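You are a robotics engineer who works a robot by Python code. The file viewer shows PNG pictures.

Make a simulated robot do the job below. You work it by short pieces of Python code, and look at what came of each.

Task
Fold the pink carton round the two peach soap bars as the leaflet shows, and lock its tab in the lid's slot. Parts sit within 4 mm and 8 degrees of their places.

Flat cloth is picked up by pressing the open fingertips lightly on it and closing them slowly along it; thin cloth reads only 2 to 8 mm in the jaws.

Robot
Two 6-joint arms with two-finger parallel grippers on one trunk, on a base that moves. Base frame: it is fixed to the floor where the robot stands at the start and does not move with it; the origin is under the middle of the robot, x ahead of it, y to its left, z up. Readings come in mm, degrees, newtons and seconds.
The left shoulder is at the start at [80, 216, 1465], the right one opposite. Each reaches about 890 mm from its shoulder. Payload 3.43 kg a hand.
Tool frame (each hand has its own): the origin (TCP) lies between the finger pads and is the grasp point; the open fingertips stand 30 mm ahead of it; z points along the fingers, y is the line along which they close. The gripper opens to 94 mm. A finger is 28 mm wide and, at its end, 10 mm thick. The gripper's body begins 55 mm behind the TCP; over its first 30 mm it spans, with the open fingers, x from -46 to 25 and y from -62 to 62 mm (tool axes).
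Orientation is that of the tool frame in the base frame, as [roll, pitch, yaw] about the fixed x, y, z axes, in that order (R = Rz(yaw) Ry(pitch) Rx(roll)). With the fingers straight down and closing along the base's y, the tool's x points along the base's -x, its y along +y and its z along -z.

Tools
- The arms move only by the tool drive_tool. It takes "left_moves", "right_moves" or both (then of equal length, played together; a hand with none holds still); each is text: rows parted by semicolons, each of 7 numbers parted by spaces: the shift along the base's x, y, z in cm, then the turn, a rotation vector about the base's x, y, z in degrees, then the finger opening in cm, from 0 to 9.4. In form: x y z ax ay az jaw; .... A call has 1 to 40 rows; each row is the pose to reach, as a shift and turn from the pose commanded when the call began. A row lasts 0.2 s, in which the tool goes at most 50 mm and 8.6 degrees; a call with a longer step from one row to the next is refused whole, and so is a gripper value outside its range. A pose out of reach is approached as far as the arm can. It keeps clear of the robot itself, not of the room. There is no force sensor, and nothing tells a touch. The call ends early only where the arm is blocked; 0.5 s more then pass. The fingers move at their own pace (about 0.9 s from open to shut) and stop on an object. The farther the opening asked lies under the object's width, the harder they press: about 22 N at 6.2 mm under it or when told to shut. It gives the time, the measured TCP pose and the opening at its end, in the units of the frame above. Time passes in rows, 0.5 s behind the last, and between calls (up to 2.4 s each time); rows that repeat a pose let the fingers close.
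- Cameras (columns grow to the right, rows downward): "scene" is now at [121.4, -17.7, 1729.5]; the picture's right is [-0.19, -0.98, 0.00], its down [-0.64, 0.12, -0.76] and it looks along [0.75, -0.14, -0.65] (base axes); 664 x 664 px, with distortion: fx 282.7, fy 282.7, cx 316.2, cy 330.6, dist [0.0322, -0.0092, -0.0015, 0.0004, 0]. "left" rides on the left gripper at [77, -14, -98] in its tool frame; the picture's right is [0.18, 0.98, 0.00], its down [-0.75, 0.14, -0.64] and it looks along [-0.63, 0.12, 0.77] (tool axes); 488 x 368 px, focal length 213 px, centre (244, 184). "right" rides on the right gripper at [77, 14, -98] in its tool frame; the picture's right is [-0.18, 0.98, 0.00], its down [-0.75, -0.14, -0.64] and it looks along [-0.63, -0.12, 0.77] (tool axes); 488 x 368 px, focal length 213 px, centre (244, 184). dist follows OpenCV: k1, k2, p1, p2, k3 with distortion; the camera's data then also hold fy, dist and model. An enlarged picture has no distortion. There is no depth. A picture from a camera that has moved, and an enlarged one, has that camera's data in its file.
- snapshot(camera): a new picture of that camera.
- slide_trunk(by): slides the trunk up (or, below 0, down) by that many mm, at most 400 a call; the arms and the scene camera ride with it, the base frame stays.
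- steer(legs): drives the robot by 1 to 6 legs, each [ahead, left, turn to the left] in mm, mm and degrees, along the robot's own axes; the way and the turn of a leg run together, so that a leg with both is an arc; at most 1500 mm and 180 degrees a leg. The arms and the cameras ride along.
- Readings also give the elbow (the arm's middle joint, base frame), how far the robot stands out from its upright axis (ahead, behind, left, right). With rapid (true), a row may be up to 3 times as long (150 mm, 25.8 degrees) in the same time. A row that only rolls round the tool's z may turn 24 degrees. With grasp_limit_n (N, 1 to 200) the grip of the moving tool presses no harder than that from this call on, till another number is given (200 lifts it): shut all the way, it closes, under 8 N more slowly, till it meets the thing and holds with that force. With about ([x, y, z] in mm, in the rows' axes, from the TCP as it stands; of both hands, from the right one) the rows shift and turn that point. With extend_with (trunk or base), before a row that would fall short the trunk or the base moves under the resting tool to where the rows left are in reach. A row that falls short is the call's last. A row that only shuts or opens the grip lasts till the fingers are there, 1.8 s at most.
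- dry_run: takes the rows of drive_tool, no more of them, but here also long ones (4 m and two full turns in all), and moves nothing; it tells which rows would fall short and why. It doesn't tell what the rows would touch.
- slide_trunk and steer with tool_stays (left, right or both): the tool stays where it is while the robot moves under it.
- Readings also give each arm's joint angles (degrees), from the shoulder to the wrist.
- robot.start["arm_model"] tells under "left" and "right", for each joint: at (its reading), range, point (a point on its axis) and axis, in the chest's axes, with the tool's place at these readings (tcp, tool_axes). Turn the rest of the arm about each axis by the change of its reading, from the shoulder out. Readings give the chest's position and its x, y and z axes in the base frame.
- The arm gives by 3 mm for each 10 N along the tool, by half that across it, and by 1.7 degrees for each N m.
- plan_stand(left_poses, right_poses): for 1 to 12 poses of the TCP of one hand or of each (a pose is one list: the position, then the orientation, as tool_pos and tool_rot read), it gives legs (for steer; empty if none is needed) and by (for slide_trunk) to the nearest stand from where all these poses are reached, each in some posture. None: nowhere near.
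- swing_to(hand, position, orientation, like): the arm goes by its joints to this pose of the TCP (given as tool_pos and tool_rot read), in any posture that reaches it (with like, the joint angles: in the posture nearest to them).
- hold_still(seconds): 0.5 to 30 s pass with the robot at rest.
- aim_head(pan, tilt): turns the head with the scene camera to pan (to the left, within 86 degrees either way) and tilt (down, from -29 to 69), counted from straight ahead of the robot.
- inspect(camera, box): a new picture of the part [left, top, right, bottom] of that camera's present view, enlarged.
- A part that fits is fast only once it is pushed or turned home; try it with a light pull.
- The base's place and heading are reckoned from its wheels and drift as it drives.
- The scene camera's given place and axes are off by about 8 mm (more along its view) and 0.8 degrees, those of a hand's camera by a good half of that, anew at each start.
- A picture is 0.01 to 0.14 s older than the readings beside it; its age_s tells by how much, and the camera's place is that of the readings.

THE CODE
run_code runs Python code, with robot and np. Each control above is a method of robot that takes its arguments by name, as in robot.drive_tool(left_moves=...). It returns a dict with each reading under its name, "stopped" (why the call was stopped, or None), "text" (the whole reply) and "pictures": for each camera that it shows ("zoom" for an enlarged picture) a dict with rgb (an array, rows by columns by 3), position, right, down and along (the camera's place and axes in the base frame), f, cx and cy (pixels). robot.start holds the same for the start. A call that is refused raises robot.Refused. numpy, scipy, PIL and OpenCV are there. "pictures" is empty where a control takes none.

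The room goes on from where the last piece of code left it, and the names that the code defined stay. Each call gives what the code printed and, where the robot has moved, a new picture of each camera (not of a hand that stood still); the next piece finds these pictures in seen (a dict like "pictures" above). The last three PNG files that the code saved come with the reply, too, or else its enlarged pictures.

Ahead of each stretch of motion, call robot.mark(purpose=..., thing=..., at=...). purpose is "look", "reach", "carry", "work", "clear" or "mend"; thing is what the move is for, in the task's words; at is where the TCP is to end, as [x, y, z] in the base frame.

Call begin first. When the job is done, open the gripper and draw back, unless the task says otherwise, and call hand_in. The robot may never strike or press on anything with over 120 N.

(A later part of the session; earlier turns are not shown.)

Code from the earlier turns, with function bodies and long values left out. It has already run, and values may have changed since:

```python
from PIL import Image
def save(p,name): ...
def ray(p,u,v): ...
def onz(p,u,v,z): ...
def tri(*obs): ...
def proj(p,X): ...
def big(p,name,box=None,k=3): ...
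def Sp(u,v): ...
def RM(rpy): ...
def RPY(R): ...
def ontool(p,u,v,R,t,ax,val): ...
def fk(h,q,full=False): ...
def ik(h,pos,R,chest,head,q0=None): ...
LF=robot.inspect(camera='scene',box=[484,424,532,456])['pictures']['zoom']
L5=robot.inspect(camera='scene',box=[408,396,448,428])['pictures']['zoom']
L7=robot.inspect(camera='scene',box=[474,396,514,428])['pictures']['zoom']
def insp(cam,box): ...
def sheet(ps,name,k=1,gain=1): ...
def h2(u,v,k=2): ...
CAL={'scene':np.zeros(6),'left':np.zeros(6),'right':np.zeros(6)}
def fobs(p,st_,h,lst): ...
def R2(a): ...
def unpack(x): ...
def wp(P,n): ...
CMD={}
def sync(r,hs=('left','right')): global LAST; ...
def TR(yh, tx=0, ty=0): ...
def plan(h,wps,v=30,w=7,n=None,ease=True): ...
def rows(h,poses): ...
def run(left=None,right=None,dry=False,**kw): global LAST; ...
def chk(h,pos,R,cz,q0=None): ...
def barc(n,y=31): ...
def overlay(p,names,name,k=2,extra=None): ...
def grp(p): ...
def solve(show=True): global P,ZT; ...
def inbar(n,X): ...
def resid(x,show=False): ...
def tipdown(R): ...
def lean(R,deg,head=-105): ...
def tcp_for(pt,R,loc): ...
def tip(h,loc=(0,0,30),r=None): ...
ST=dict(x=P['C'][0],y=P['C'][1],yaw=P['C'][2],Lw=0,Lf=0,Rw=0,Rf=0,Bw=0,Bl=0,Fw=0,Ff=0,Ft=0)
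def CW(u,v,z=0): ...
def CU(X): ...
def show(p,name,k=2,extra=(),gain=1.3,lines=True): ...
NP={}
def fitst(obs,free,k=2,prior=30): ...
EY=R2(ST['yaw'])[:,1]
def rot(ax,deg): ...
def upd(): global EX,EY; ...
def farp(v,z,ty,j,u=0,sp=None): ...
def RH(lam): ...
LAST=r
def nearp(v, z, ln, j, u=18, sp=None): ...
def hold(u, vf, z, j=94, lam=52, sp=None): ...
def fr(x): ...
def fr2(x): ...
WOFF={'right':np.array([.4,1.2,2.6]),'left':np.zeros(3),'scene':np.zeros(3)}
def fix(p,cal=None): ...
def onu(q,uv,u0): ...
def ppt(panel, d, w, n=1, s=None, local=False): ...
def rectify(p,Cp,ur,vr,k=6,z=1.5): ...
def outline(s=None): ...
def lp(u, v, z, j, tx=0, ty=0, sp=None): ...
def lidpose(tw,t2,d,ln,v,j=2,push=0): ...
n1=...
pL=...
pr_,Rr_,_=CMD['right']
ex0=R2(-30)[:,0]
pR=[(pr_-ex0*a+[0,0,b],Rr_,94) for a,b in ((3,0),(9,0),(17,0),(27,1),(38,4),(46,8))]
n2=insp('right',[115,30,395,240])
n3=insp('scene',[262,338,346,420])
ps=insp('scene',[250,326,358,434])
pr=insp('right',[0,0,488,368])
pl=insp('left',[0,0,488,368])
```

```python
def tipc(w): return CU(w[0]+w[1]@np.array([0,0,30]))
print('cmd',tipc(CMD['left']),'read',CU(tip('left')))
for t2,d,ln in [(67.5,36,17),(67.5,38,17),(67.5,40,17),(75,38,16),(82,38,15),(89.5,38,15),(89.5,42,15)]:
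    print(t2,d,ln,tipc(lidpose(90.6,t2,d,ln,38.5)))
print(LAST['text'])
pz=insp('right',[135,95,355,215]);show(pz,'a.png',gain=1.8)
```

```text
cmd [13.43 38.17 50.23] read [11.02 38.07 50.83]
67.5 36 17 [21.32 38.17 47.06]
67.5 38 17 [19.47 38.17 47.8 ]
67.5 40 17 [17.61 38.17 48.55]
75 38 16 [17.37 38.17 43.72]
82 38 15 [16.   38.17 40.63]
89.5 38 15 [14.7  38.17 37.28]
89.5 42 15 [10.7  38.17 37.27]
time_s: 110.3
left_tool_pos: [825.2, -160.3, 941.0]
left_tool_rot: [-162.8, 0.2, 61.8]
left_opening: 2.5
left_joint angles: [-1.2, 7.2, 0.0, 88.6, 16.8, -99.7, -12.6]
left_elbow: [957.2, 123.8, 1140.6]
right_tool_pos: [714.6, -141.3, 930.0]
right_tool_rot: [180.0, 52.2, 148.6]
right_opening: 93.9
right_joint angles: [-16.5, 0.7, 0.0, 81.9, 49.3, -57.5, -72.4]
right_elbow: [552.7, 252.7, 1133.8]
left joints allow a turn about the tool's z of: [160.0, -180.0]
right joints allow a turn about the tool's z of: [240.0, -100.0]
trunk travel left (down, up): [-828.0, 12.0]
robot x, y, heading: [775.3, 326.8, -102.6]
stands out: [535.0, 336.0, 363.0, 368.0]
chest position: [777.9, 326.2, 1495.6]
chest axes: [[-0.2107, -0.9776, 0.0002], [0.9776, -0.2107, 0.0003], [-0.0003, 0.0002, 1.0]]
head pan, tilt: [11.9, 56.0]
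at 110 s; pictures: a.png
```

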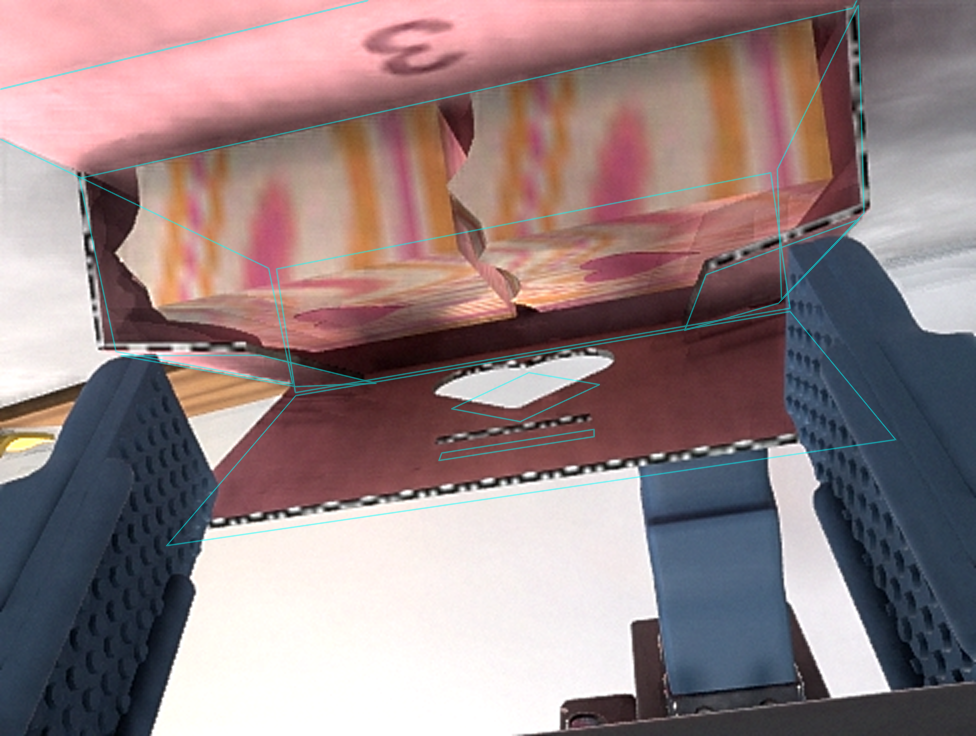

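```python
def camu(pos,R,h='left'):
    return CU(pos+R@np.array([77,-14 if h=='left' else 14,-98.]))
for ln in (17,22,27,32):
    R=rot(EY,ln)@TR(ST['yaw']);P=tcp_for(CW(11.3,38.2,40.5),R,(0,0,30))
    C=P+R@np.array([77,-14,-98.])
    out=[]
    for v_ in (-15,0,15):
        S=CW(-19,v_,38);m=1e9
        for a in np.linspace(0,1,200):
            X=R.T@(S+(C-S)*a-P)
            if abs(X[0])<14 and -55<X[2]<30: m=min(m,abs(X[1])-(11 if X[2]>8 else 17))
        out.append(round(m,1))
    print(ln,'cam',CU(C),'clear',out,'upper corner',CU(P+R@np.array([0,62,-55.])),CU(P+R@np.array([0,-62,-55.])),chk('left',P,R,1495.6))
p1=insp('right',[160,5,250,73]);show(p1,'a.png',gain=1.3)
p2=insp('scene',[283,364,307,388]);show(p2,'b.png',gain=1.8,lines=False,k=1)
pf=insp('scene',[0,0,664,664]);show(pf,'c.png',gain=1.2,lines=False,k=1)
```

```text
17 cam [ 35.34 115.2  167.  ] clear [np.float64(3.9), np.float64(4.8), np.float64(6.0)] upper corner [ 95.44  38.2  103.66] [-23.14  38.2  139.91] ([-1.0, 7.0, 0.0, 87.0, 17.0, -98.0, -13.0], np.float64(0.0))
22 cam [ 46.27 115.2  164.42] clear [np.float64(3.4), np.float64(4.2), np.float64(5.3)] upper corner [100.63  38.2   96.09] [-14.34  38.2  142.54] ([1.0, 8.0, 0.0, 84.0, 21.0, -99.0, -15.0], np.float64(0.0))
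27 cam [ 56.94 115.2  160.9 ] clear [np.float64(2.8), np.float64(3.5), np.float64(4.5)] upper corner [105.13  38.2   88.09] [ -5.35  38.2  144.38] ([4.0, 9.0, 0.0, 82.0, 26.0, -100.0, -17.0], np.float64(0.0))
32 cam [ 67.26 115.2  156.47] clear [np.float64(2.1), np.float64(2.7), np.float64(3.6)] upper corner [108.92  38.2   79.73] [  3.76  38.2  145.44] ([6.0, 11.0, 0.0, 78.0, 30.0, -100.0, -20.0], np.float64(0.0))
at 110 s; pictures: a.png, b.png, c.png
```

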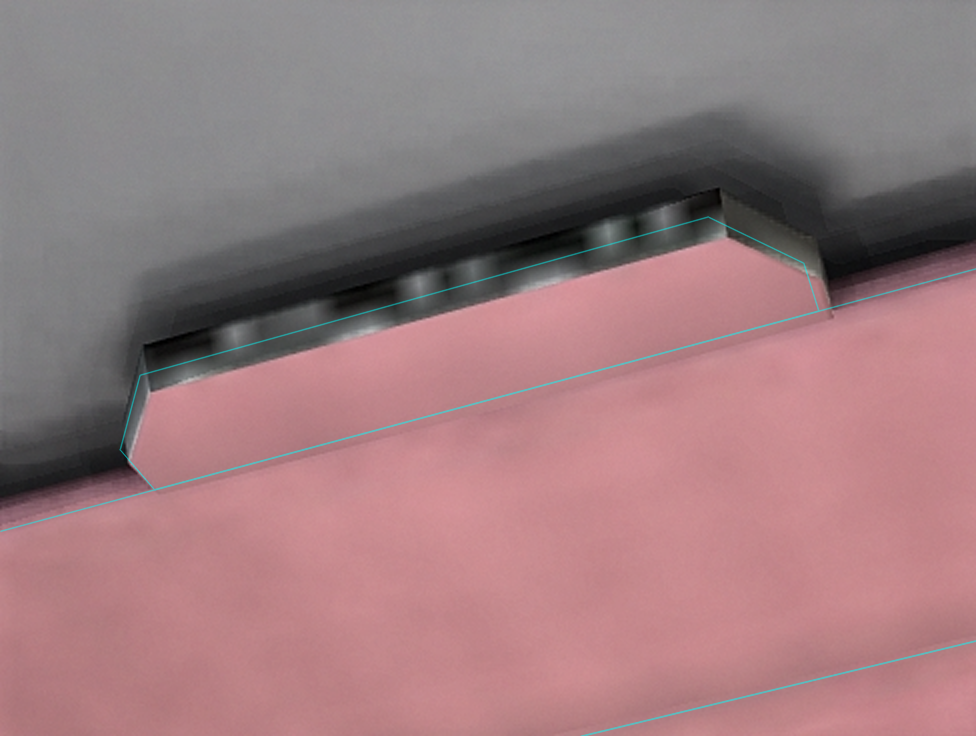

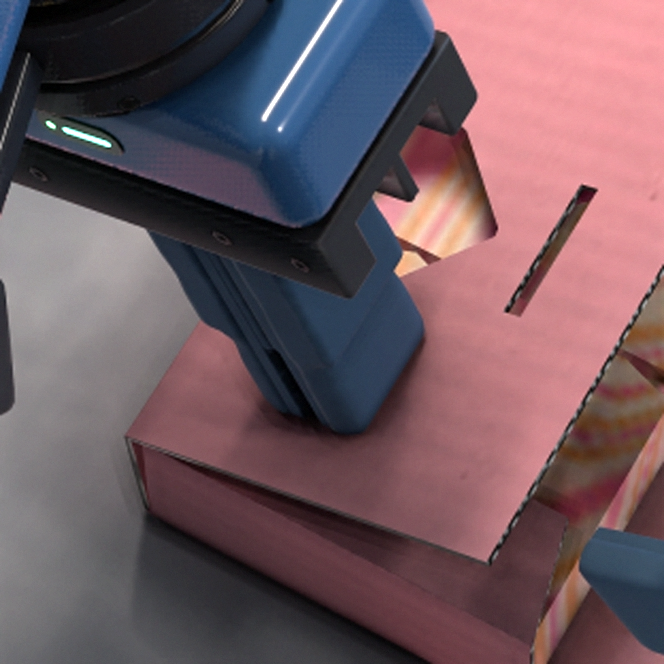

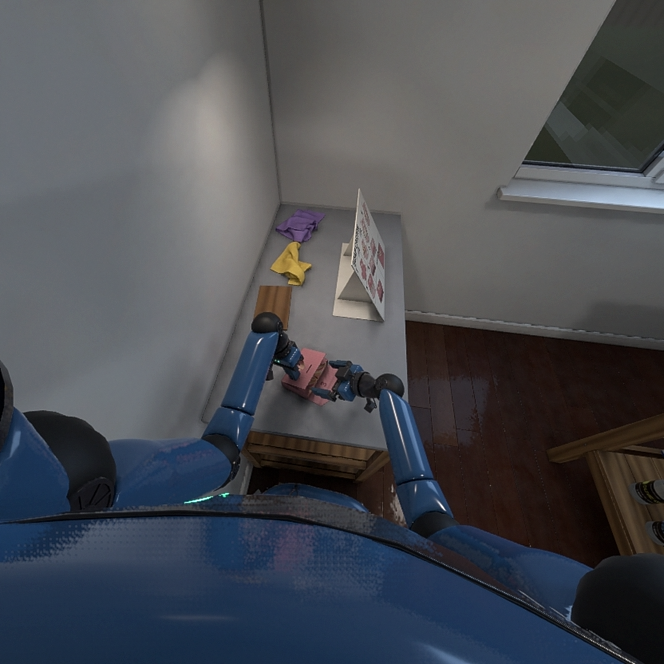

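```python
import os,glob
print(glob.glob('*.png'))
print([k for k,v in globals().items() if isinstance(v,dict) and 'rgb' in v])
p=insp('scene',[315,195,435,315]);q=fix(p)
im=p['rgb'];Image.fromarray(np.clip(im*1.3,0,255).astype(np.uint8)).resize((1328,1328),Image.BICUBIC).save('a.png')
p2=insp('left',[100,60,190,128]);show(p2,'b.png',gain=1.8,lines=False)
p3=insp('scene',[304,382,328,406]);show(p3,'c.png',gain=1.8,lines=False,k=1)
```

```text
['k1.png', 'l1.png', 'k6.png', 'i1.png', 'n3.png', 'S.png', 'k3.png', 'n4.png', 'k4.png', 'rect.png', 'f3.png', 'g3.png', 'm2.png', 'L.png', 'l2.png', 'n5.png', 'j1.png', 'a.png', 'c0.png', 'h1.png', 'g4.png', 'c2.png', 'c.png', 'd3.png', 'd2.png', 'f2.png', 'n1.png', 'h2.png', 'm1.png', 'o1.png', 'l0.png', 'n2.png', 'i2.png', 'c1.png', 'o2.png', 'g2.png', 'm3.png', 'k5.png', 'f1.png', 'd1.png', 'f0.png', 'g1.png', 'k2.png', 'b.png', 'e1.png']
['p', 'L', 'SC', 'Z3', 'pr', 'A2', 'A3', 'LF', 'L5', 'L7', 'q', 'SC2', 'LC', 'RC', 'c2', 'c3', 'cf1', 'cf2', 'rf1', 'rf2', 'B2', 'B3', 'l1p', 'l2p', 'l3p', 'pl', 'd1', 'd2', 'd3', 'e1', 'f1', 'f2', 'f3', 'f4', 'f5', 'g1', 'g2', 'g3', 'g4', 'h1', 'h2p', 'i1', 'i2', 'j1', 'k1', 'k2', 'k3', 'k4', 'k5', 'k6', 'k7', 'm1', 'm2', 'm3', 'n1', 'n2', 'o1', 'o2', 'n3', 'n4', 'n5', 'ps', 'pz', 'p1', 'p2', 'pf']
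at 110 s; pictures: a.png, b.png, c.png
```

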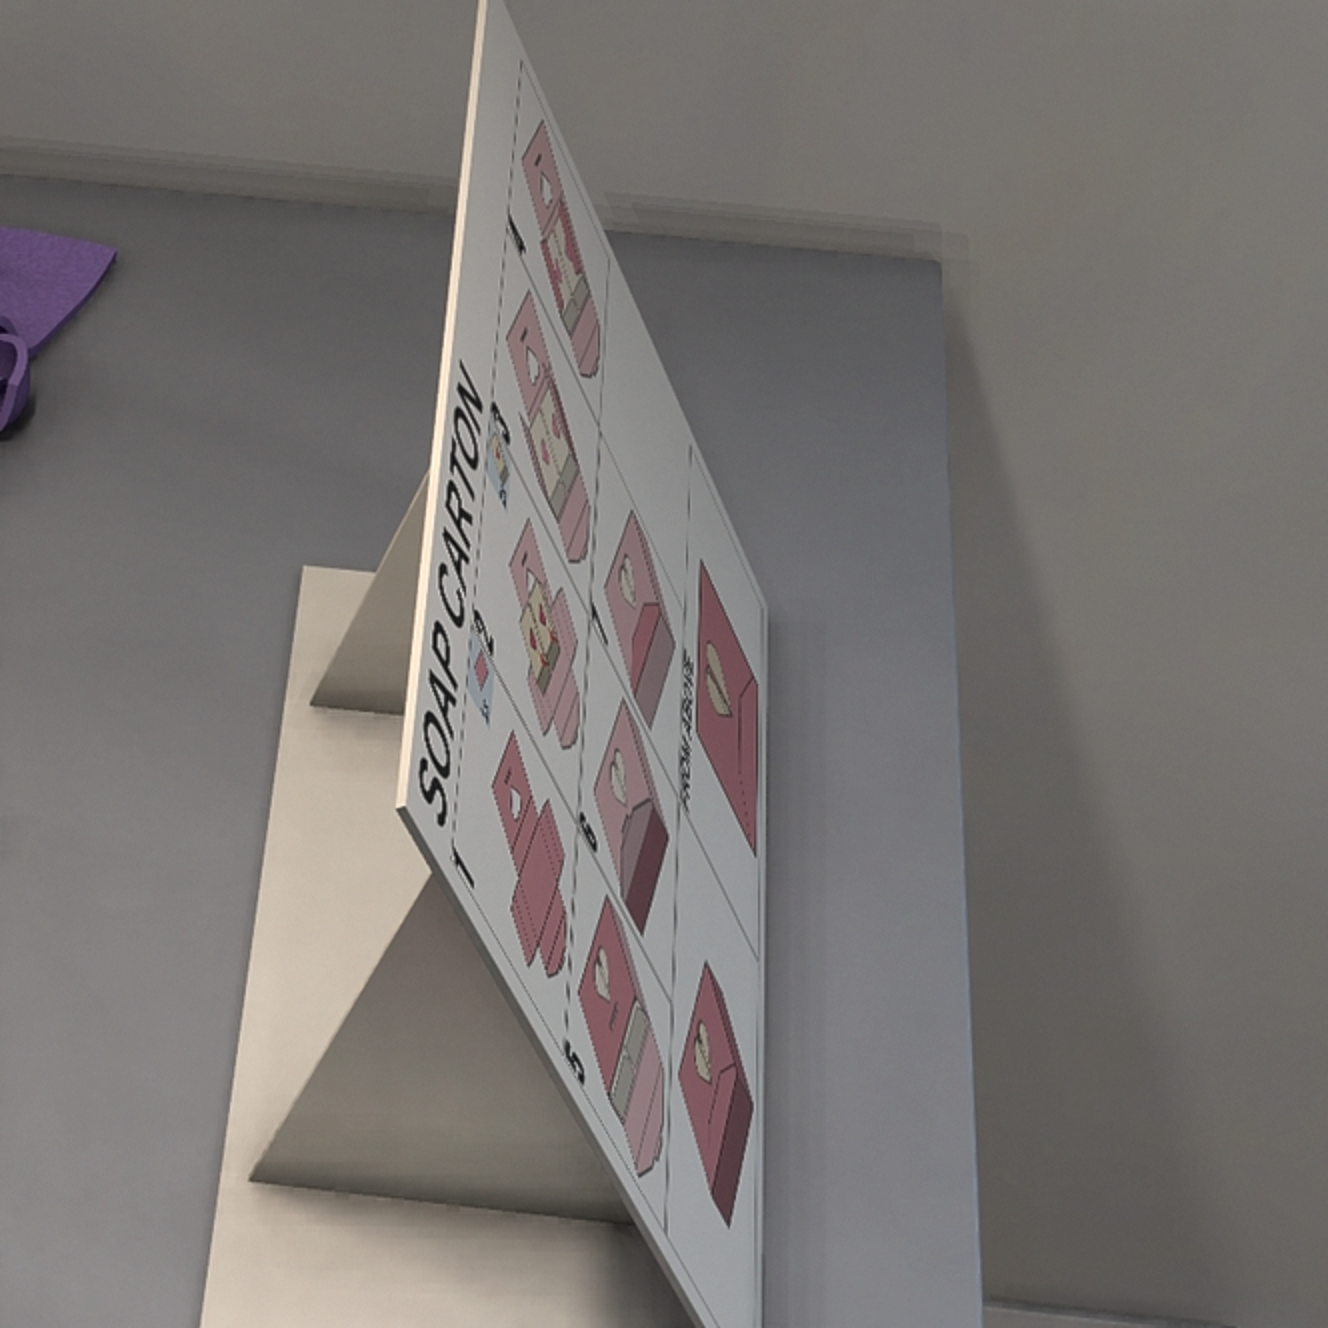

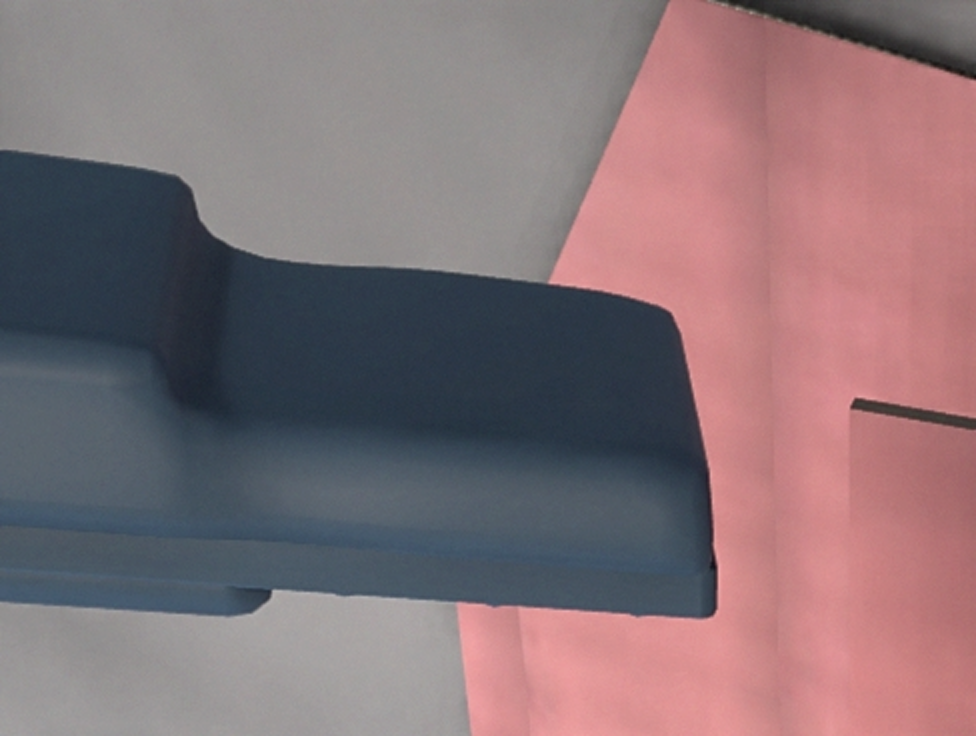

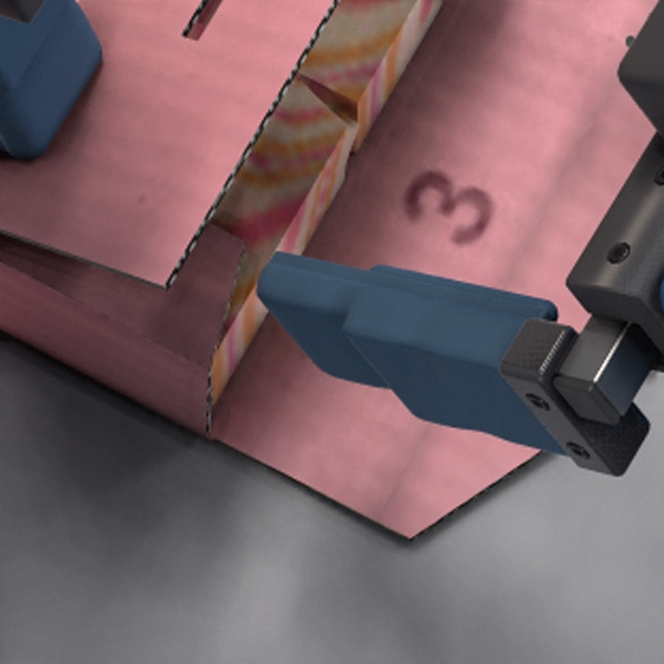

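```python
for n,f in ((LF,'a.png'),(L5,'b.png'),(L7,'c.png')):
    print(n['rgb'].shape)
    Image.fromarray(np.clip(n['rgb']*1.2,0,255).astype(np.uint8)).resize((n['rgb'].shape[1]*3//2,n['rgb'].shape[0]*3//2),Image.BICUBIC).save(f)
```

```text
(664, 664, 3)
(664, 664, 3)
(664, 664, 3)
at 110 s; pictures: a.png, b.png, c.png
```

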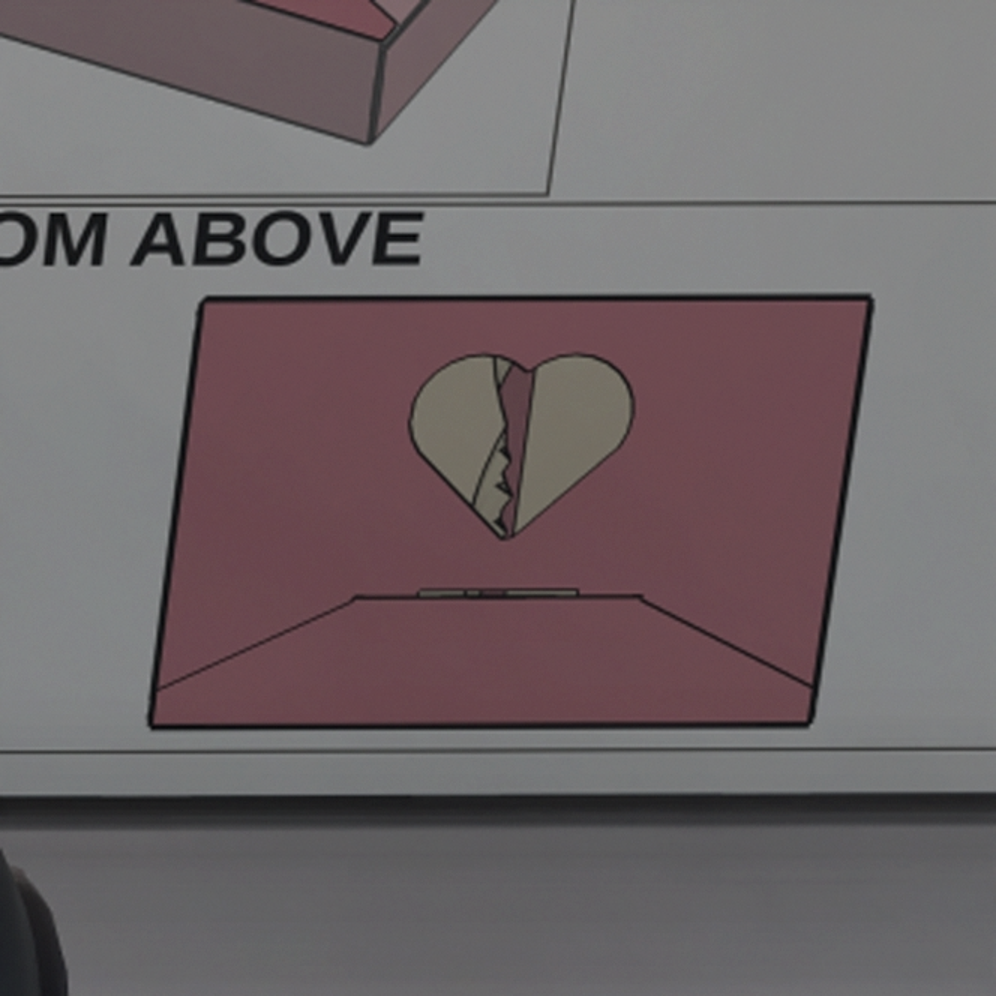

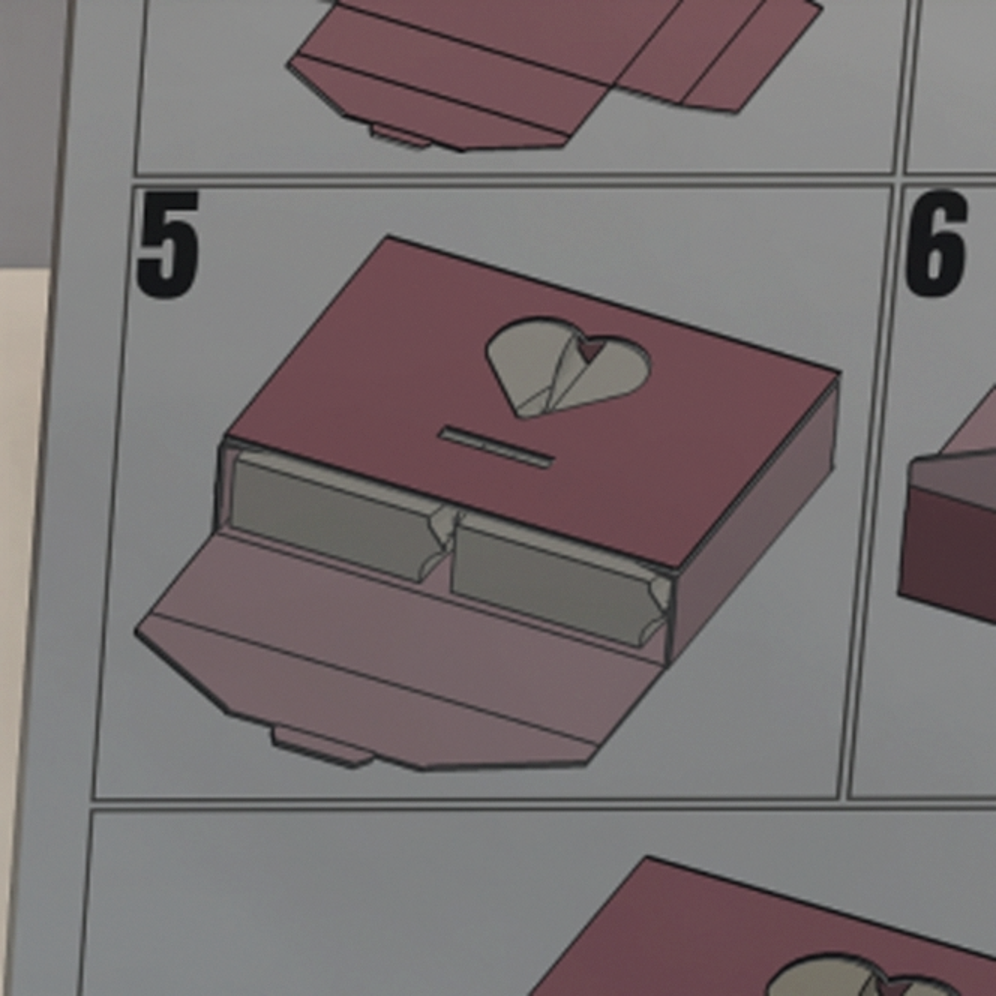

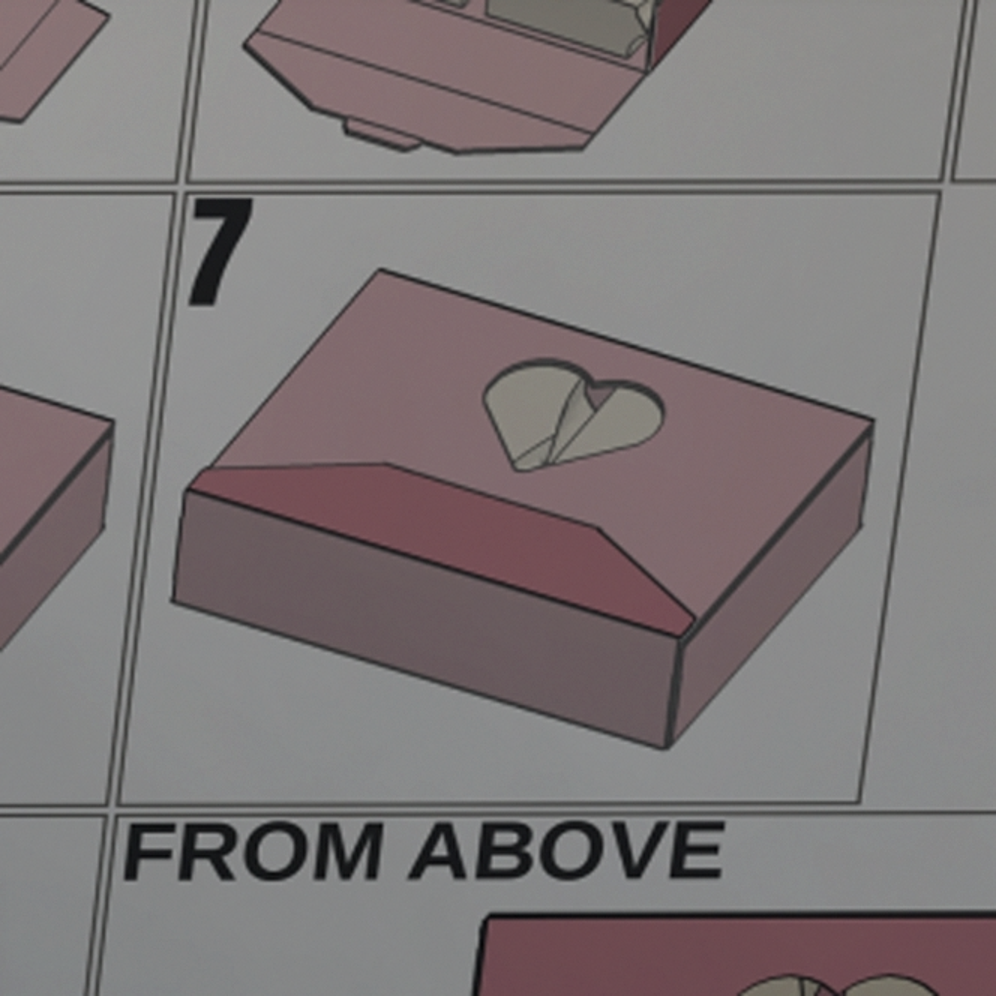

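```python
def lq(u,z,ln,v=38.17,j=2,sp=None):   # left, commanded tip centre
    R=rot(EY,ln)@TR(ST['yaw']);w=(tcp_for(CW(u,v,z),R,(0,0,30)),R,j);return w+((sp,) if sp else ())
def rq(u,z,lam,j,v=0,sp=None):        # right, commanded midpoint of the lower tip corners, closing along v
    R=RH(lam);w=(tcp_for(CW(u,v,z),R,(14,0,30)),R,j);return w+((sp,) if sp else ())
print('right cmd corner',CU(CMD['right'][0]+CMD['right'][1]@np.array([14,0,30.])))
Lp=plan('left',[lq(11.4,40.5,26)],v=2,w=2,n=8)
Rp=plan('right',[rq(-117,7,46,42)],n=8)
run(left=Lp,right=Rp,dry=True)
robot.mark(purpose='work',thing='lid of the pink carton',at=Lp[-1][0].round().tolist())
run(left=Lp,right=Rp)
print('left tip',CU(tip('left')),'right corner',CU(tip('right',(14,0,30))))
ST['Bl']=89.5;ST['Lw']=92;ST['Rw']=90;ST['Lf']=88;ST['Rf']=90
ps=insp('scene',[268,340,352,424]);show(ps,'a.png',gain=1.2)
pr=insp('right',[110,40,390,251]);show(pr,'b.png',gain=1.5)
pl=insp('left',[60,20,360,246]);show(pl,'c.png',gain=1.4)
```

```text
right cmd corner [-70.76   2.42  38.1 ]
8 rows: every row is in reach
8 rows t 112.3 stopped None chest z 1495.6
left [828.1, -162.7, 929.6] err [-1.22 -0.23  0.62] rot err [-0.   -0.   -0.25] open 1.7 q [3.3, 9.2, 0.0, 81.8, 24.9, -99.4, -17.2]
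right [675.8, -124.8, 901.4] err [-0.18 -0.78  1.97] rot err [-0.2  -0.23 -0.22] open 41.9 q [-11.3, 0.7, 0.0, 79.2, 45.9, -63.4, -78.1]
["left joints allow a turn about the tool's z of: [150.0, -190.0]", "right joints allow a turn about the tool's z of: [250.0, -90.0]"]
left tip [10.43 37.45 41.12] right corner [-116.64   -0.86    9.04]
at 112 s; pictures: scene, right, left, a.png, b.png, c.png
```

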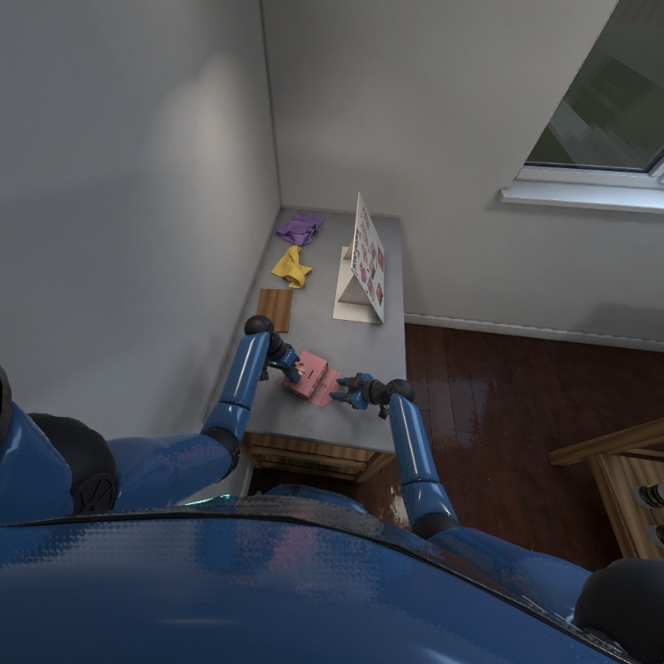

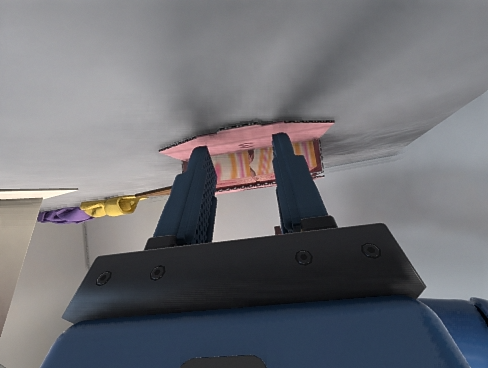

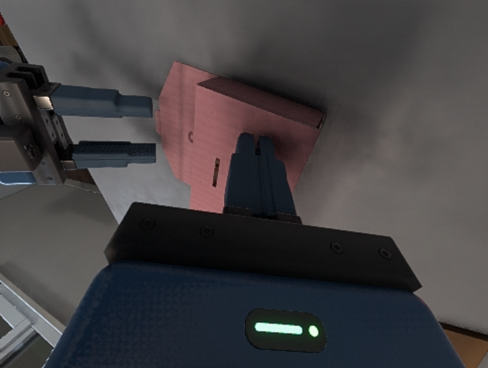

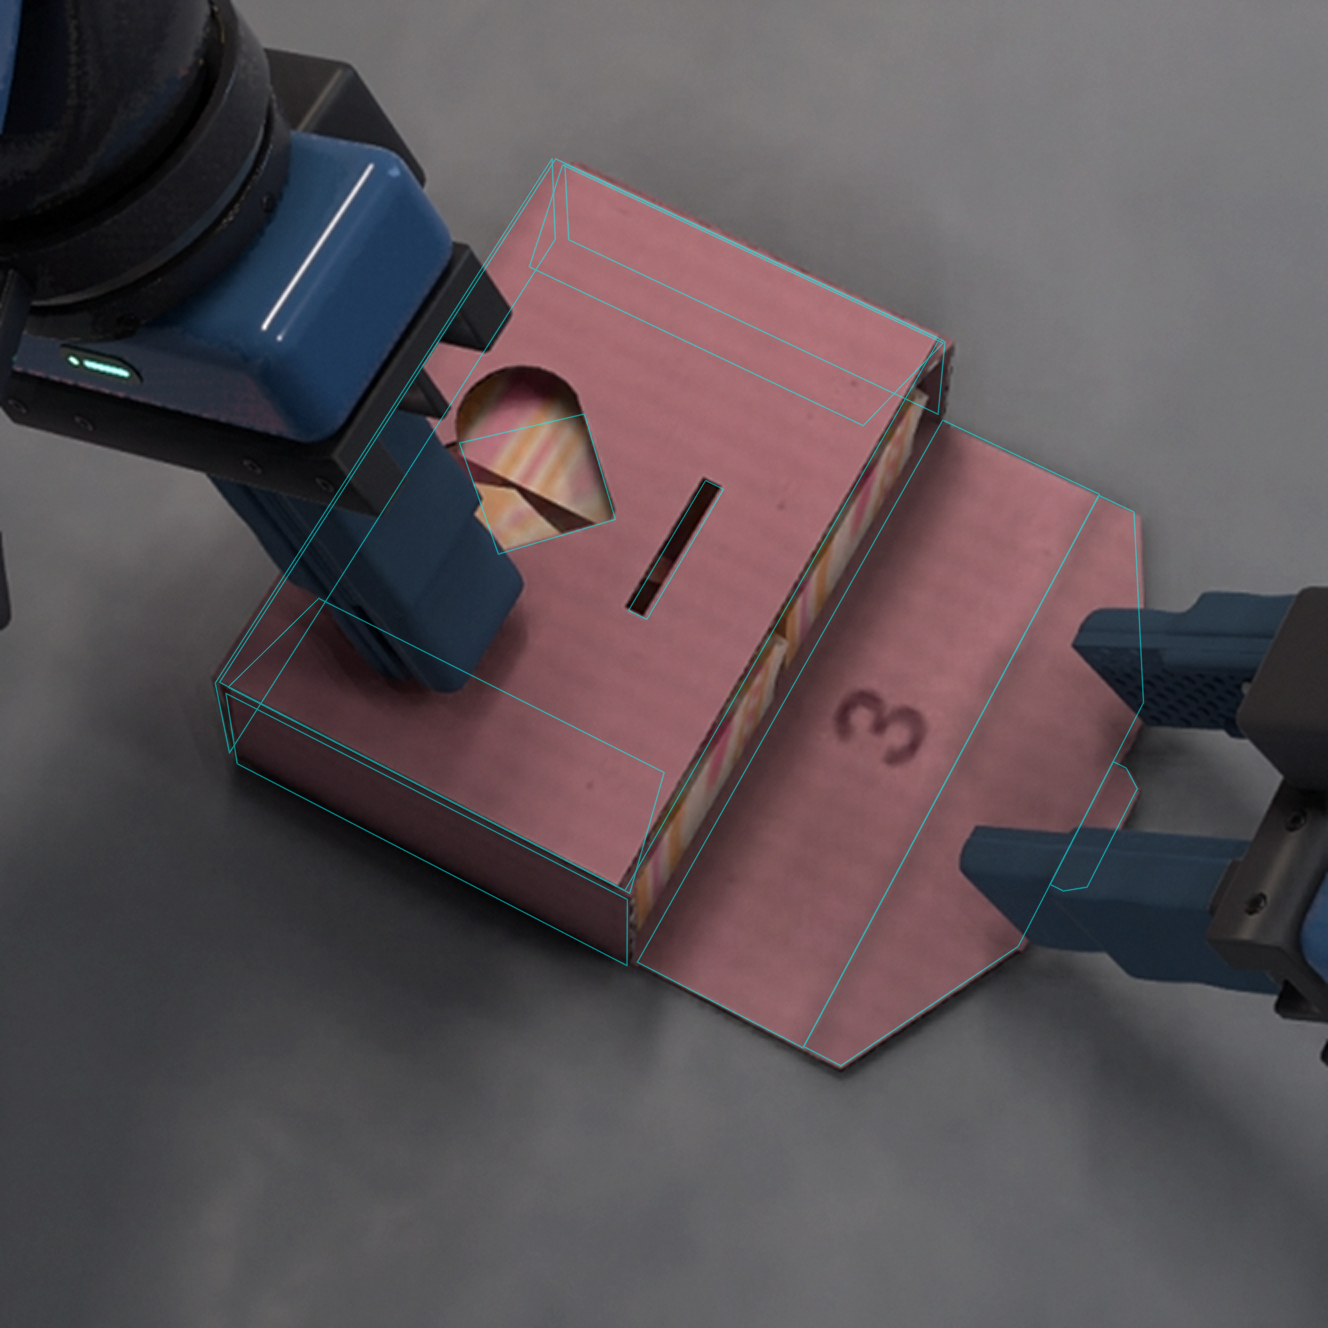

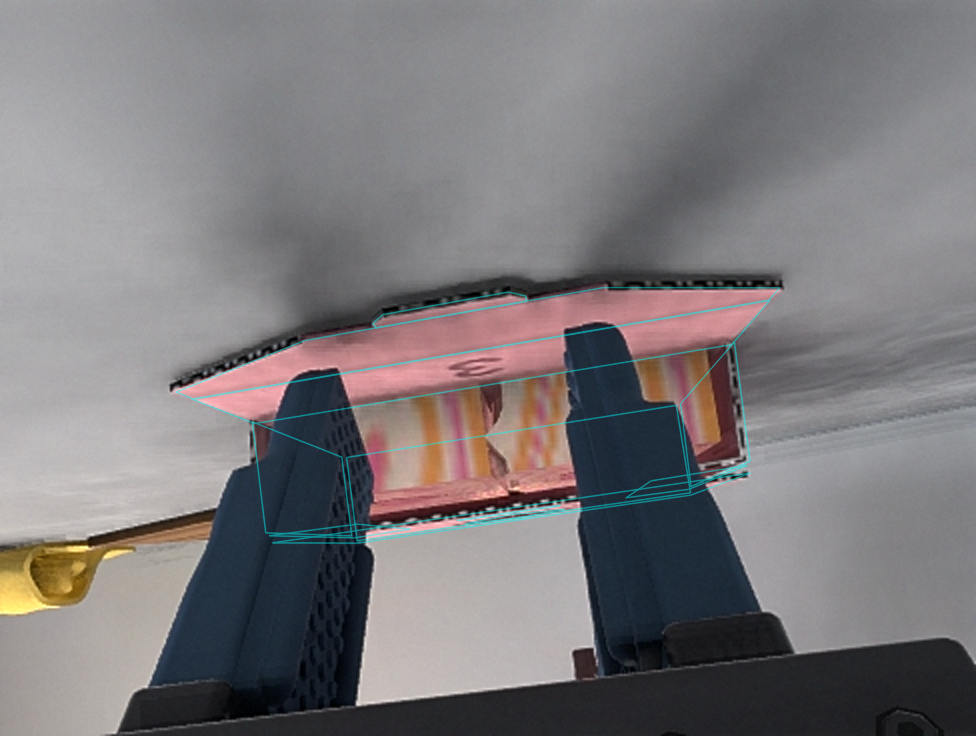

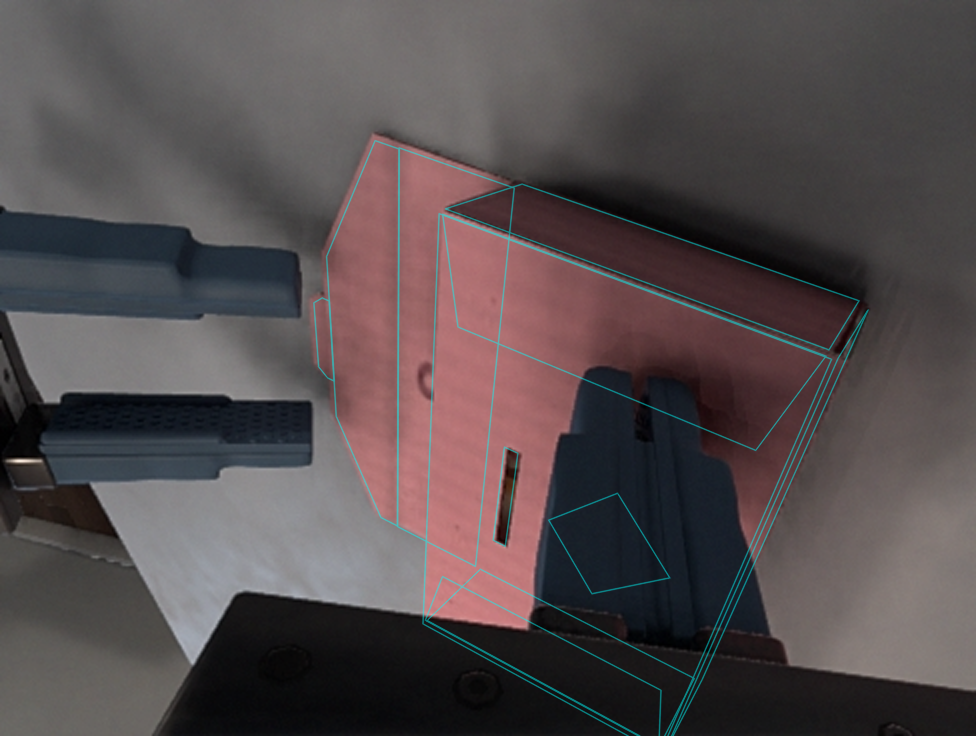

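```python
def fing(h,r=None):
    r=r or LAST;j=r[h+'_opening'];o=[]
    for s in (1,-1):
        o.append([tip(h,l,r) for l in ((14,s*j/2,5),(14,s*j/2,30),(-14,s*j/2,30),(-14,s*j/2,5))])
        o.append([tip(h,l,r) for l in ((14,s*j/2,30),(14,s*(j/2+10),30),(-14,s*(j/2+10),30),(-14,s*j/2,30))])
    return o
q1=insp('right',[185,100,305,190]);show(q1,'a.png',gain=1.6,extra=fing('right'))
q2=insp('scene',[322,376,352,406]);show(q2,'b.png',gain=1.6,extra=fing('right'))
q3=insp('right',[270,110,350,180]);show(q3,'c.png',gain=1.6)
print(CAL,WOFF)
```

```text
{'scene': array([ 5.97,  4.26,  5.96,  0.22,  0.5 , -0.34]), 'left': array([-5.49,  3.1 , -9.13,  0.12, -0.18, -0.63]), 'right': array([-1.05, -4.94, -0.91, -0.07,  0.52,  0.19])} {'right': array([0.4, 1.2, 2.6]), 'left': array([0., 0., 0.]), 'scene': array([0., 0., 0.])}
at 112 s; pictures: a.png, b.png, c.png
```

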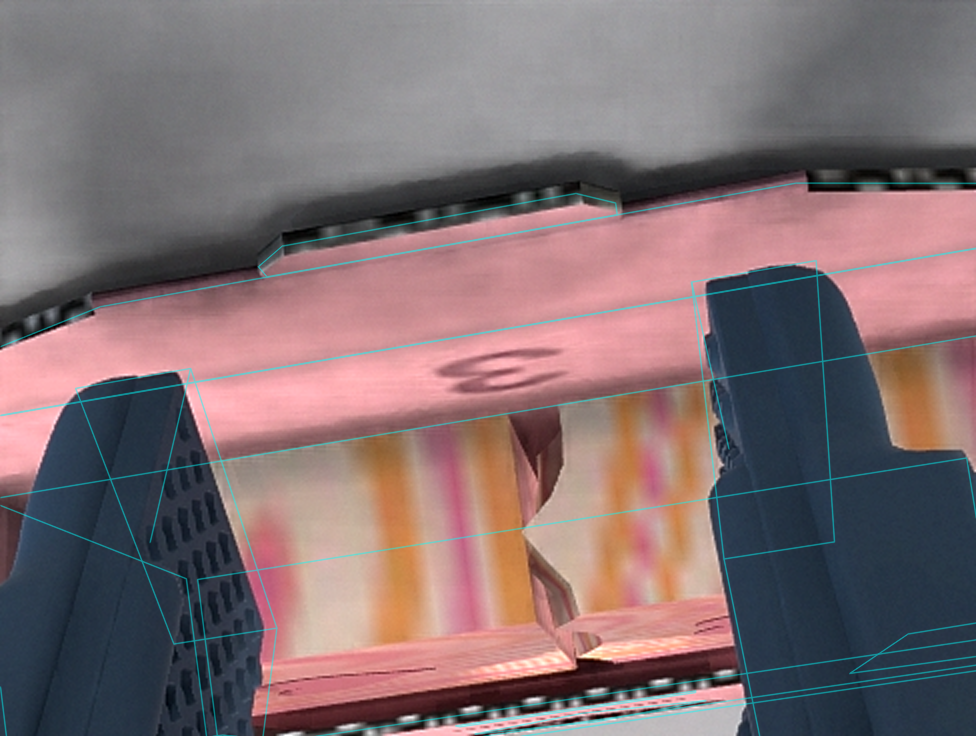

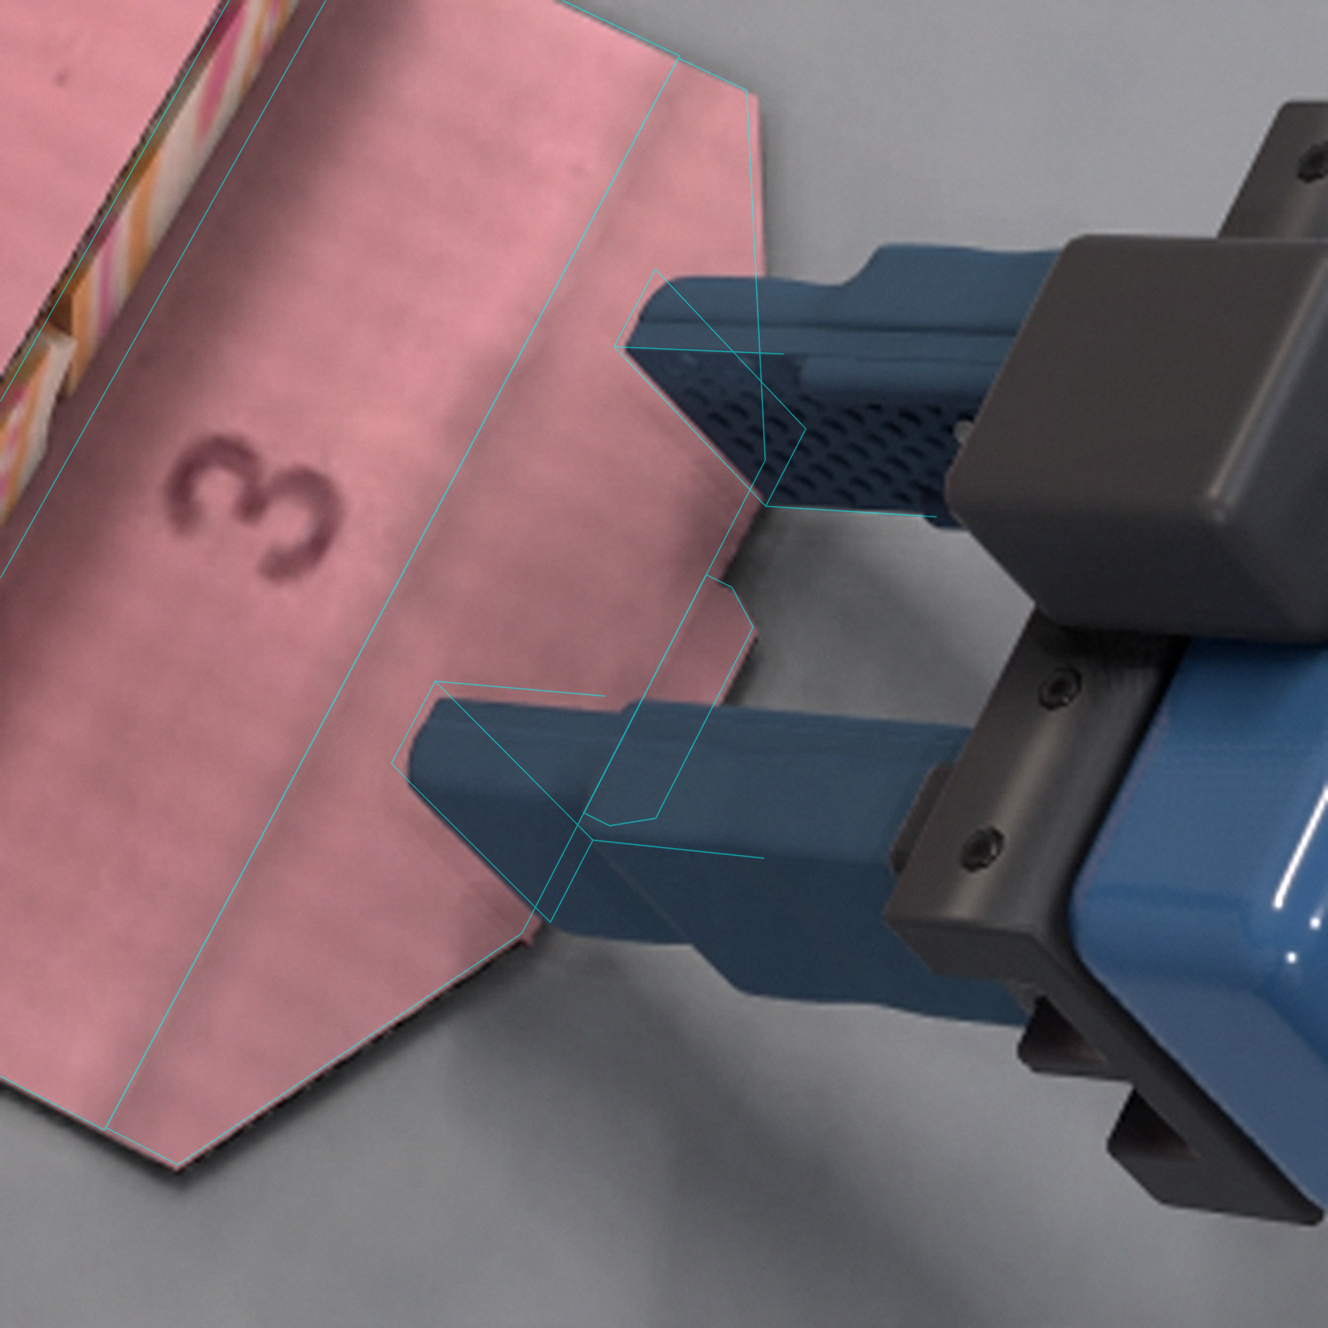

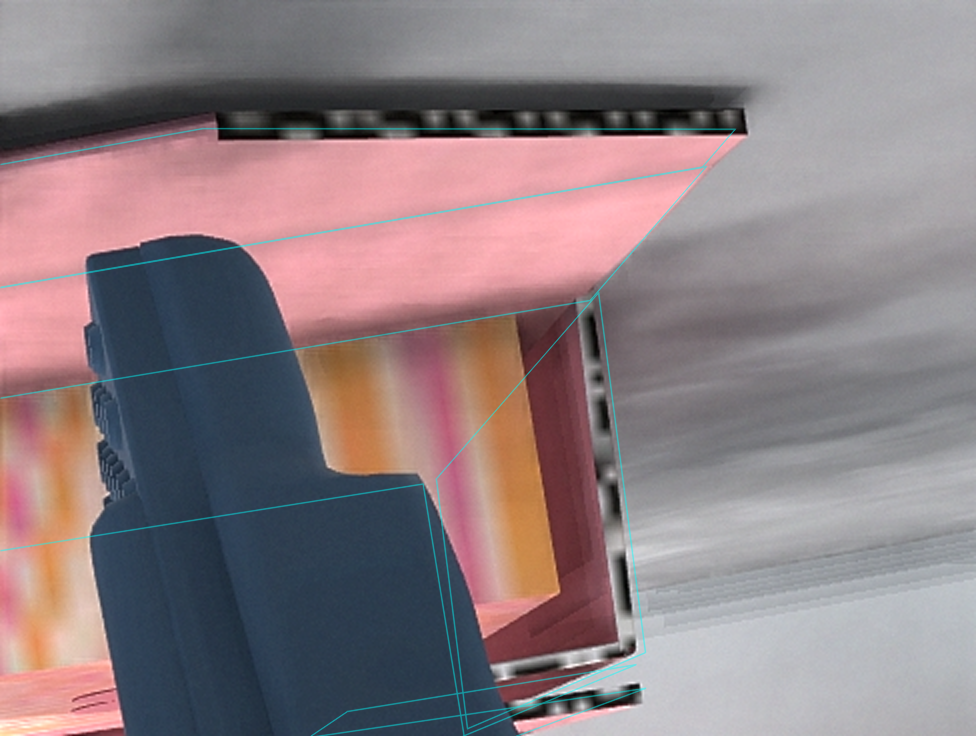

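```python
Rp=plan('right',[rq(-117.2,-3.3,46,38,v=.7)],n=3)
Rp+=[Rp[-1]]+[rq(-117.2,-3.3,46,25,v=.7)]
Lp=plan('left',[lq(11.4,38.3,26)],n=2)
robot.mark(purpose='reach',thing='tab of the pink carton',at=Rp[-1][0].round().tolist())
run(left=Lp,right=Rp)
print('left tip',CU(tip('left')),'right corner',CU(tip('right',(14,0,30))))
q1=insp('right',[200,105,290,173]);show(q1,'a.png',gain=1.7,extra=fing('right'))
q2=insp('scene',[322,376,352,406]);show(q2,'b.png',gain=1.6,extra=fing('right'))
q3=insp('right',[270,120,350,190]);show(q3,'c.png',gain=1.6)
```

```text
5 rows t 113.8 stopped None chest z 1495.7
left [828.1, -162.6, 929.1] err [-1.22 -0.13  2.32] rot err [-0.09  0.05 -0.25] open 1.7 q [3.3, 9.3, 0.0, 81.6, 24.8, -99.2, -17.3]
right [674.9, -123.4, 891.3] err [-1.24 -0.09  2.17] rot err [-0.15  0.31 -0.04] open 27.5 q [-11.4, 1.0, 0.0, 77.1, 46.1, -62.0, -79.3]
["left joints allow a turn about the tool's z of: [150.0, -190.0]", "right joints allow a turn about the tool's z of: [250.0, -90.0]"]
left tip [10.38 37.49 40.62] right corner [-118.36   -0.12   -1.17]
at 114 s; pictures: scene, right, a.png, b.png, c.png
```

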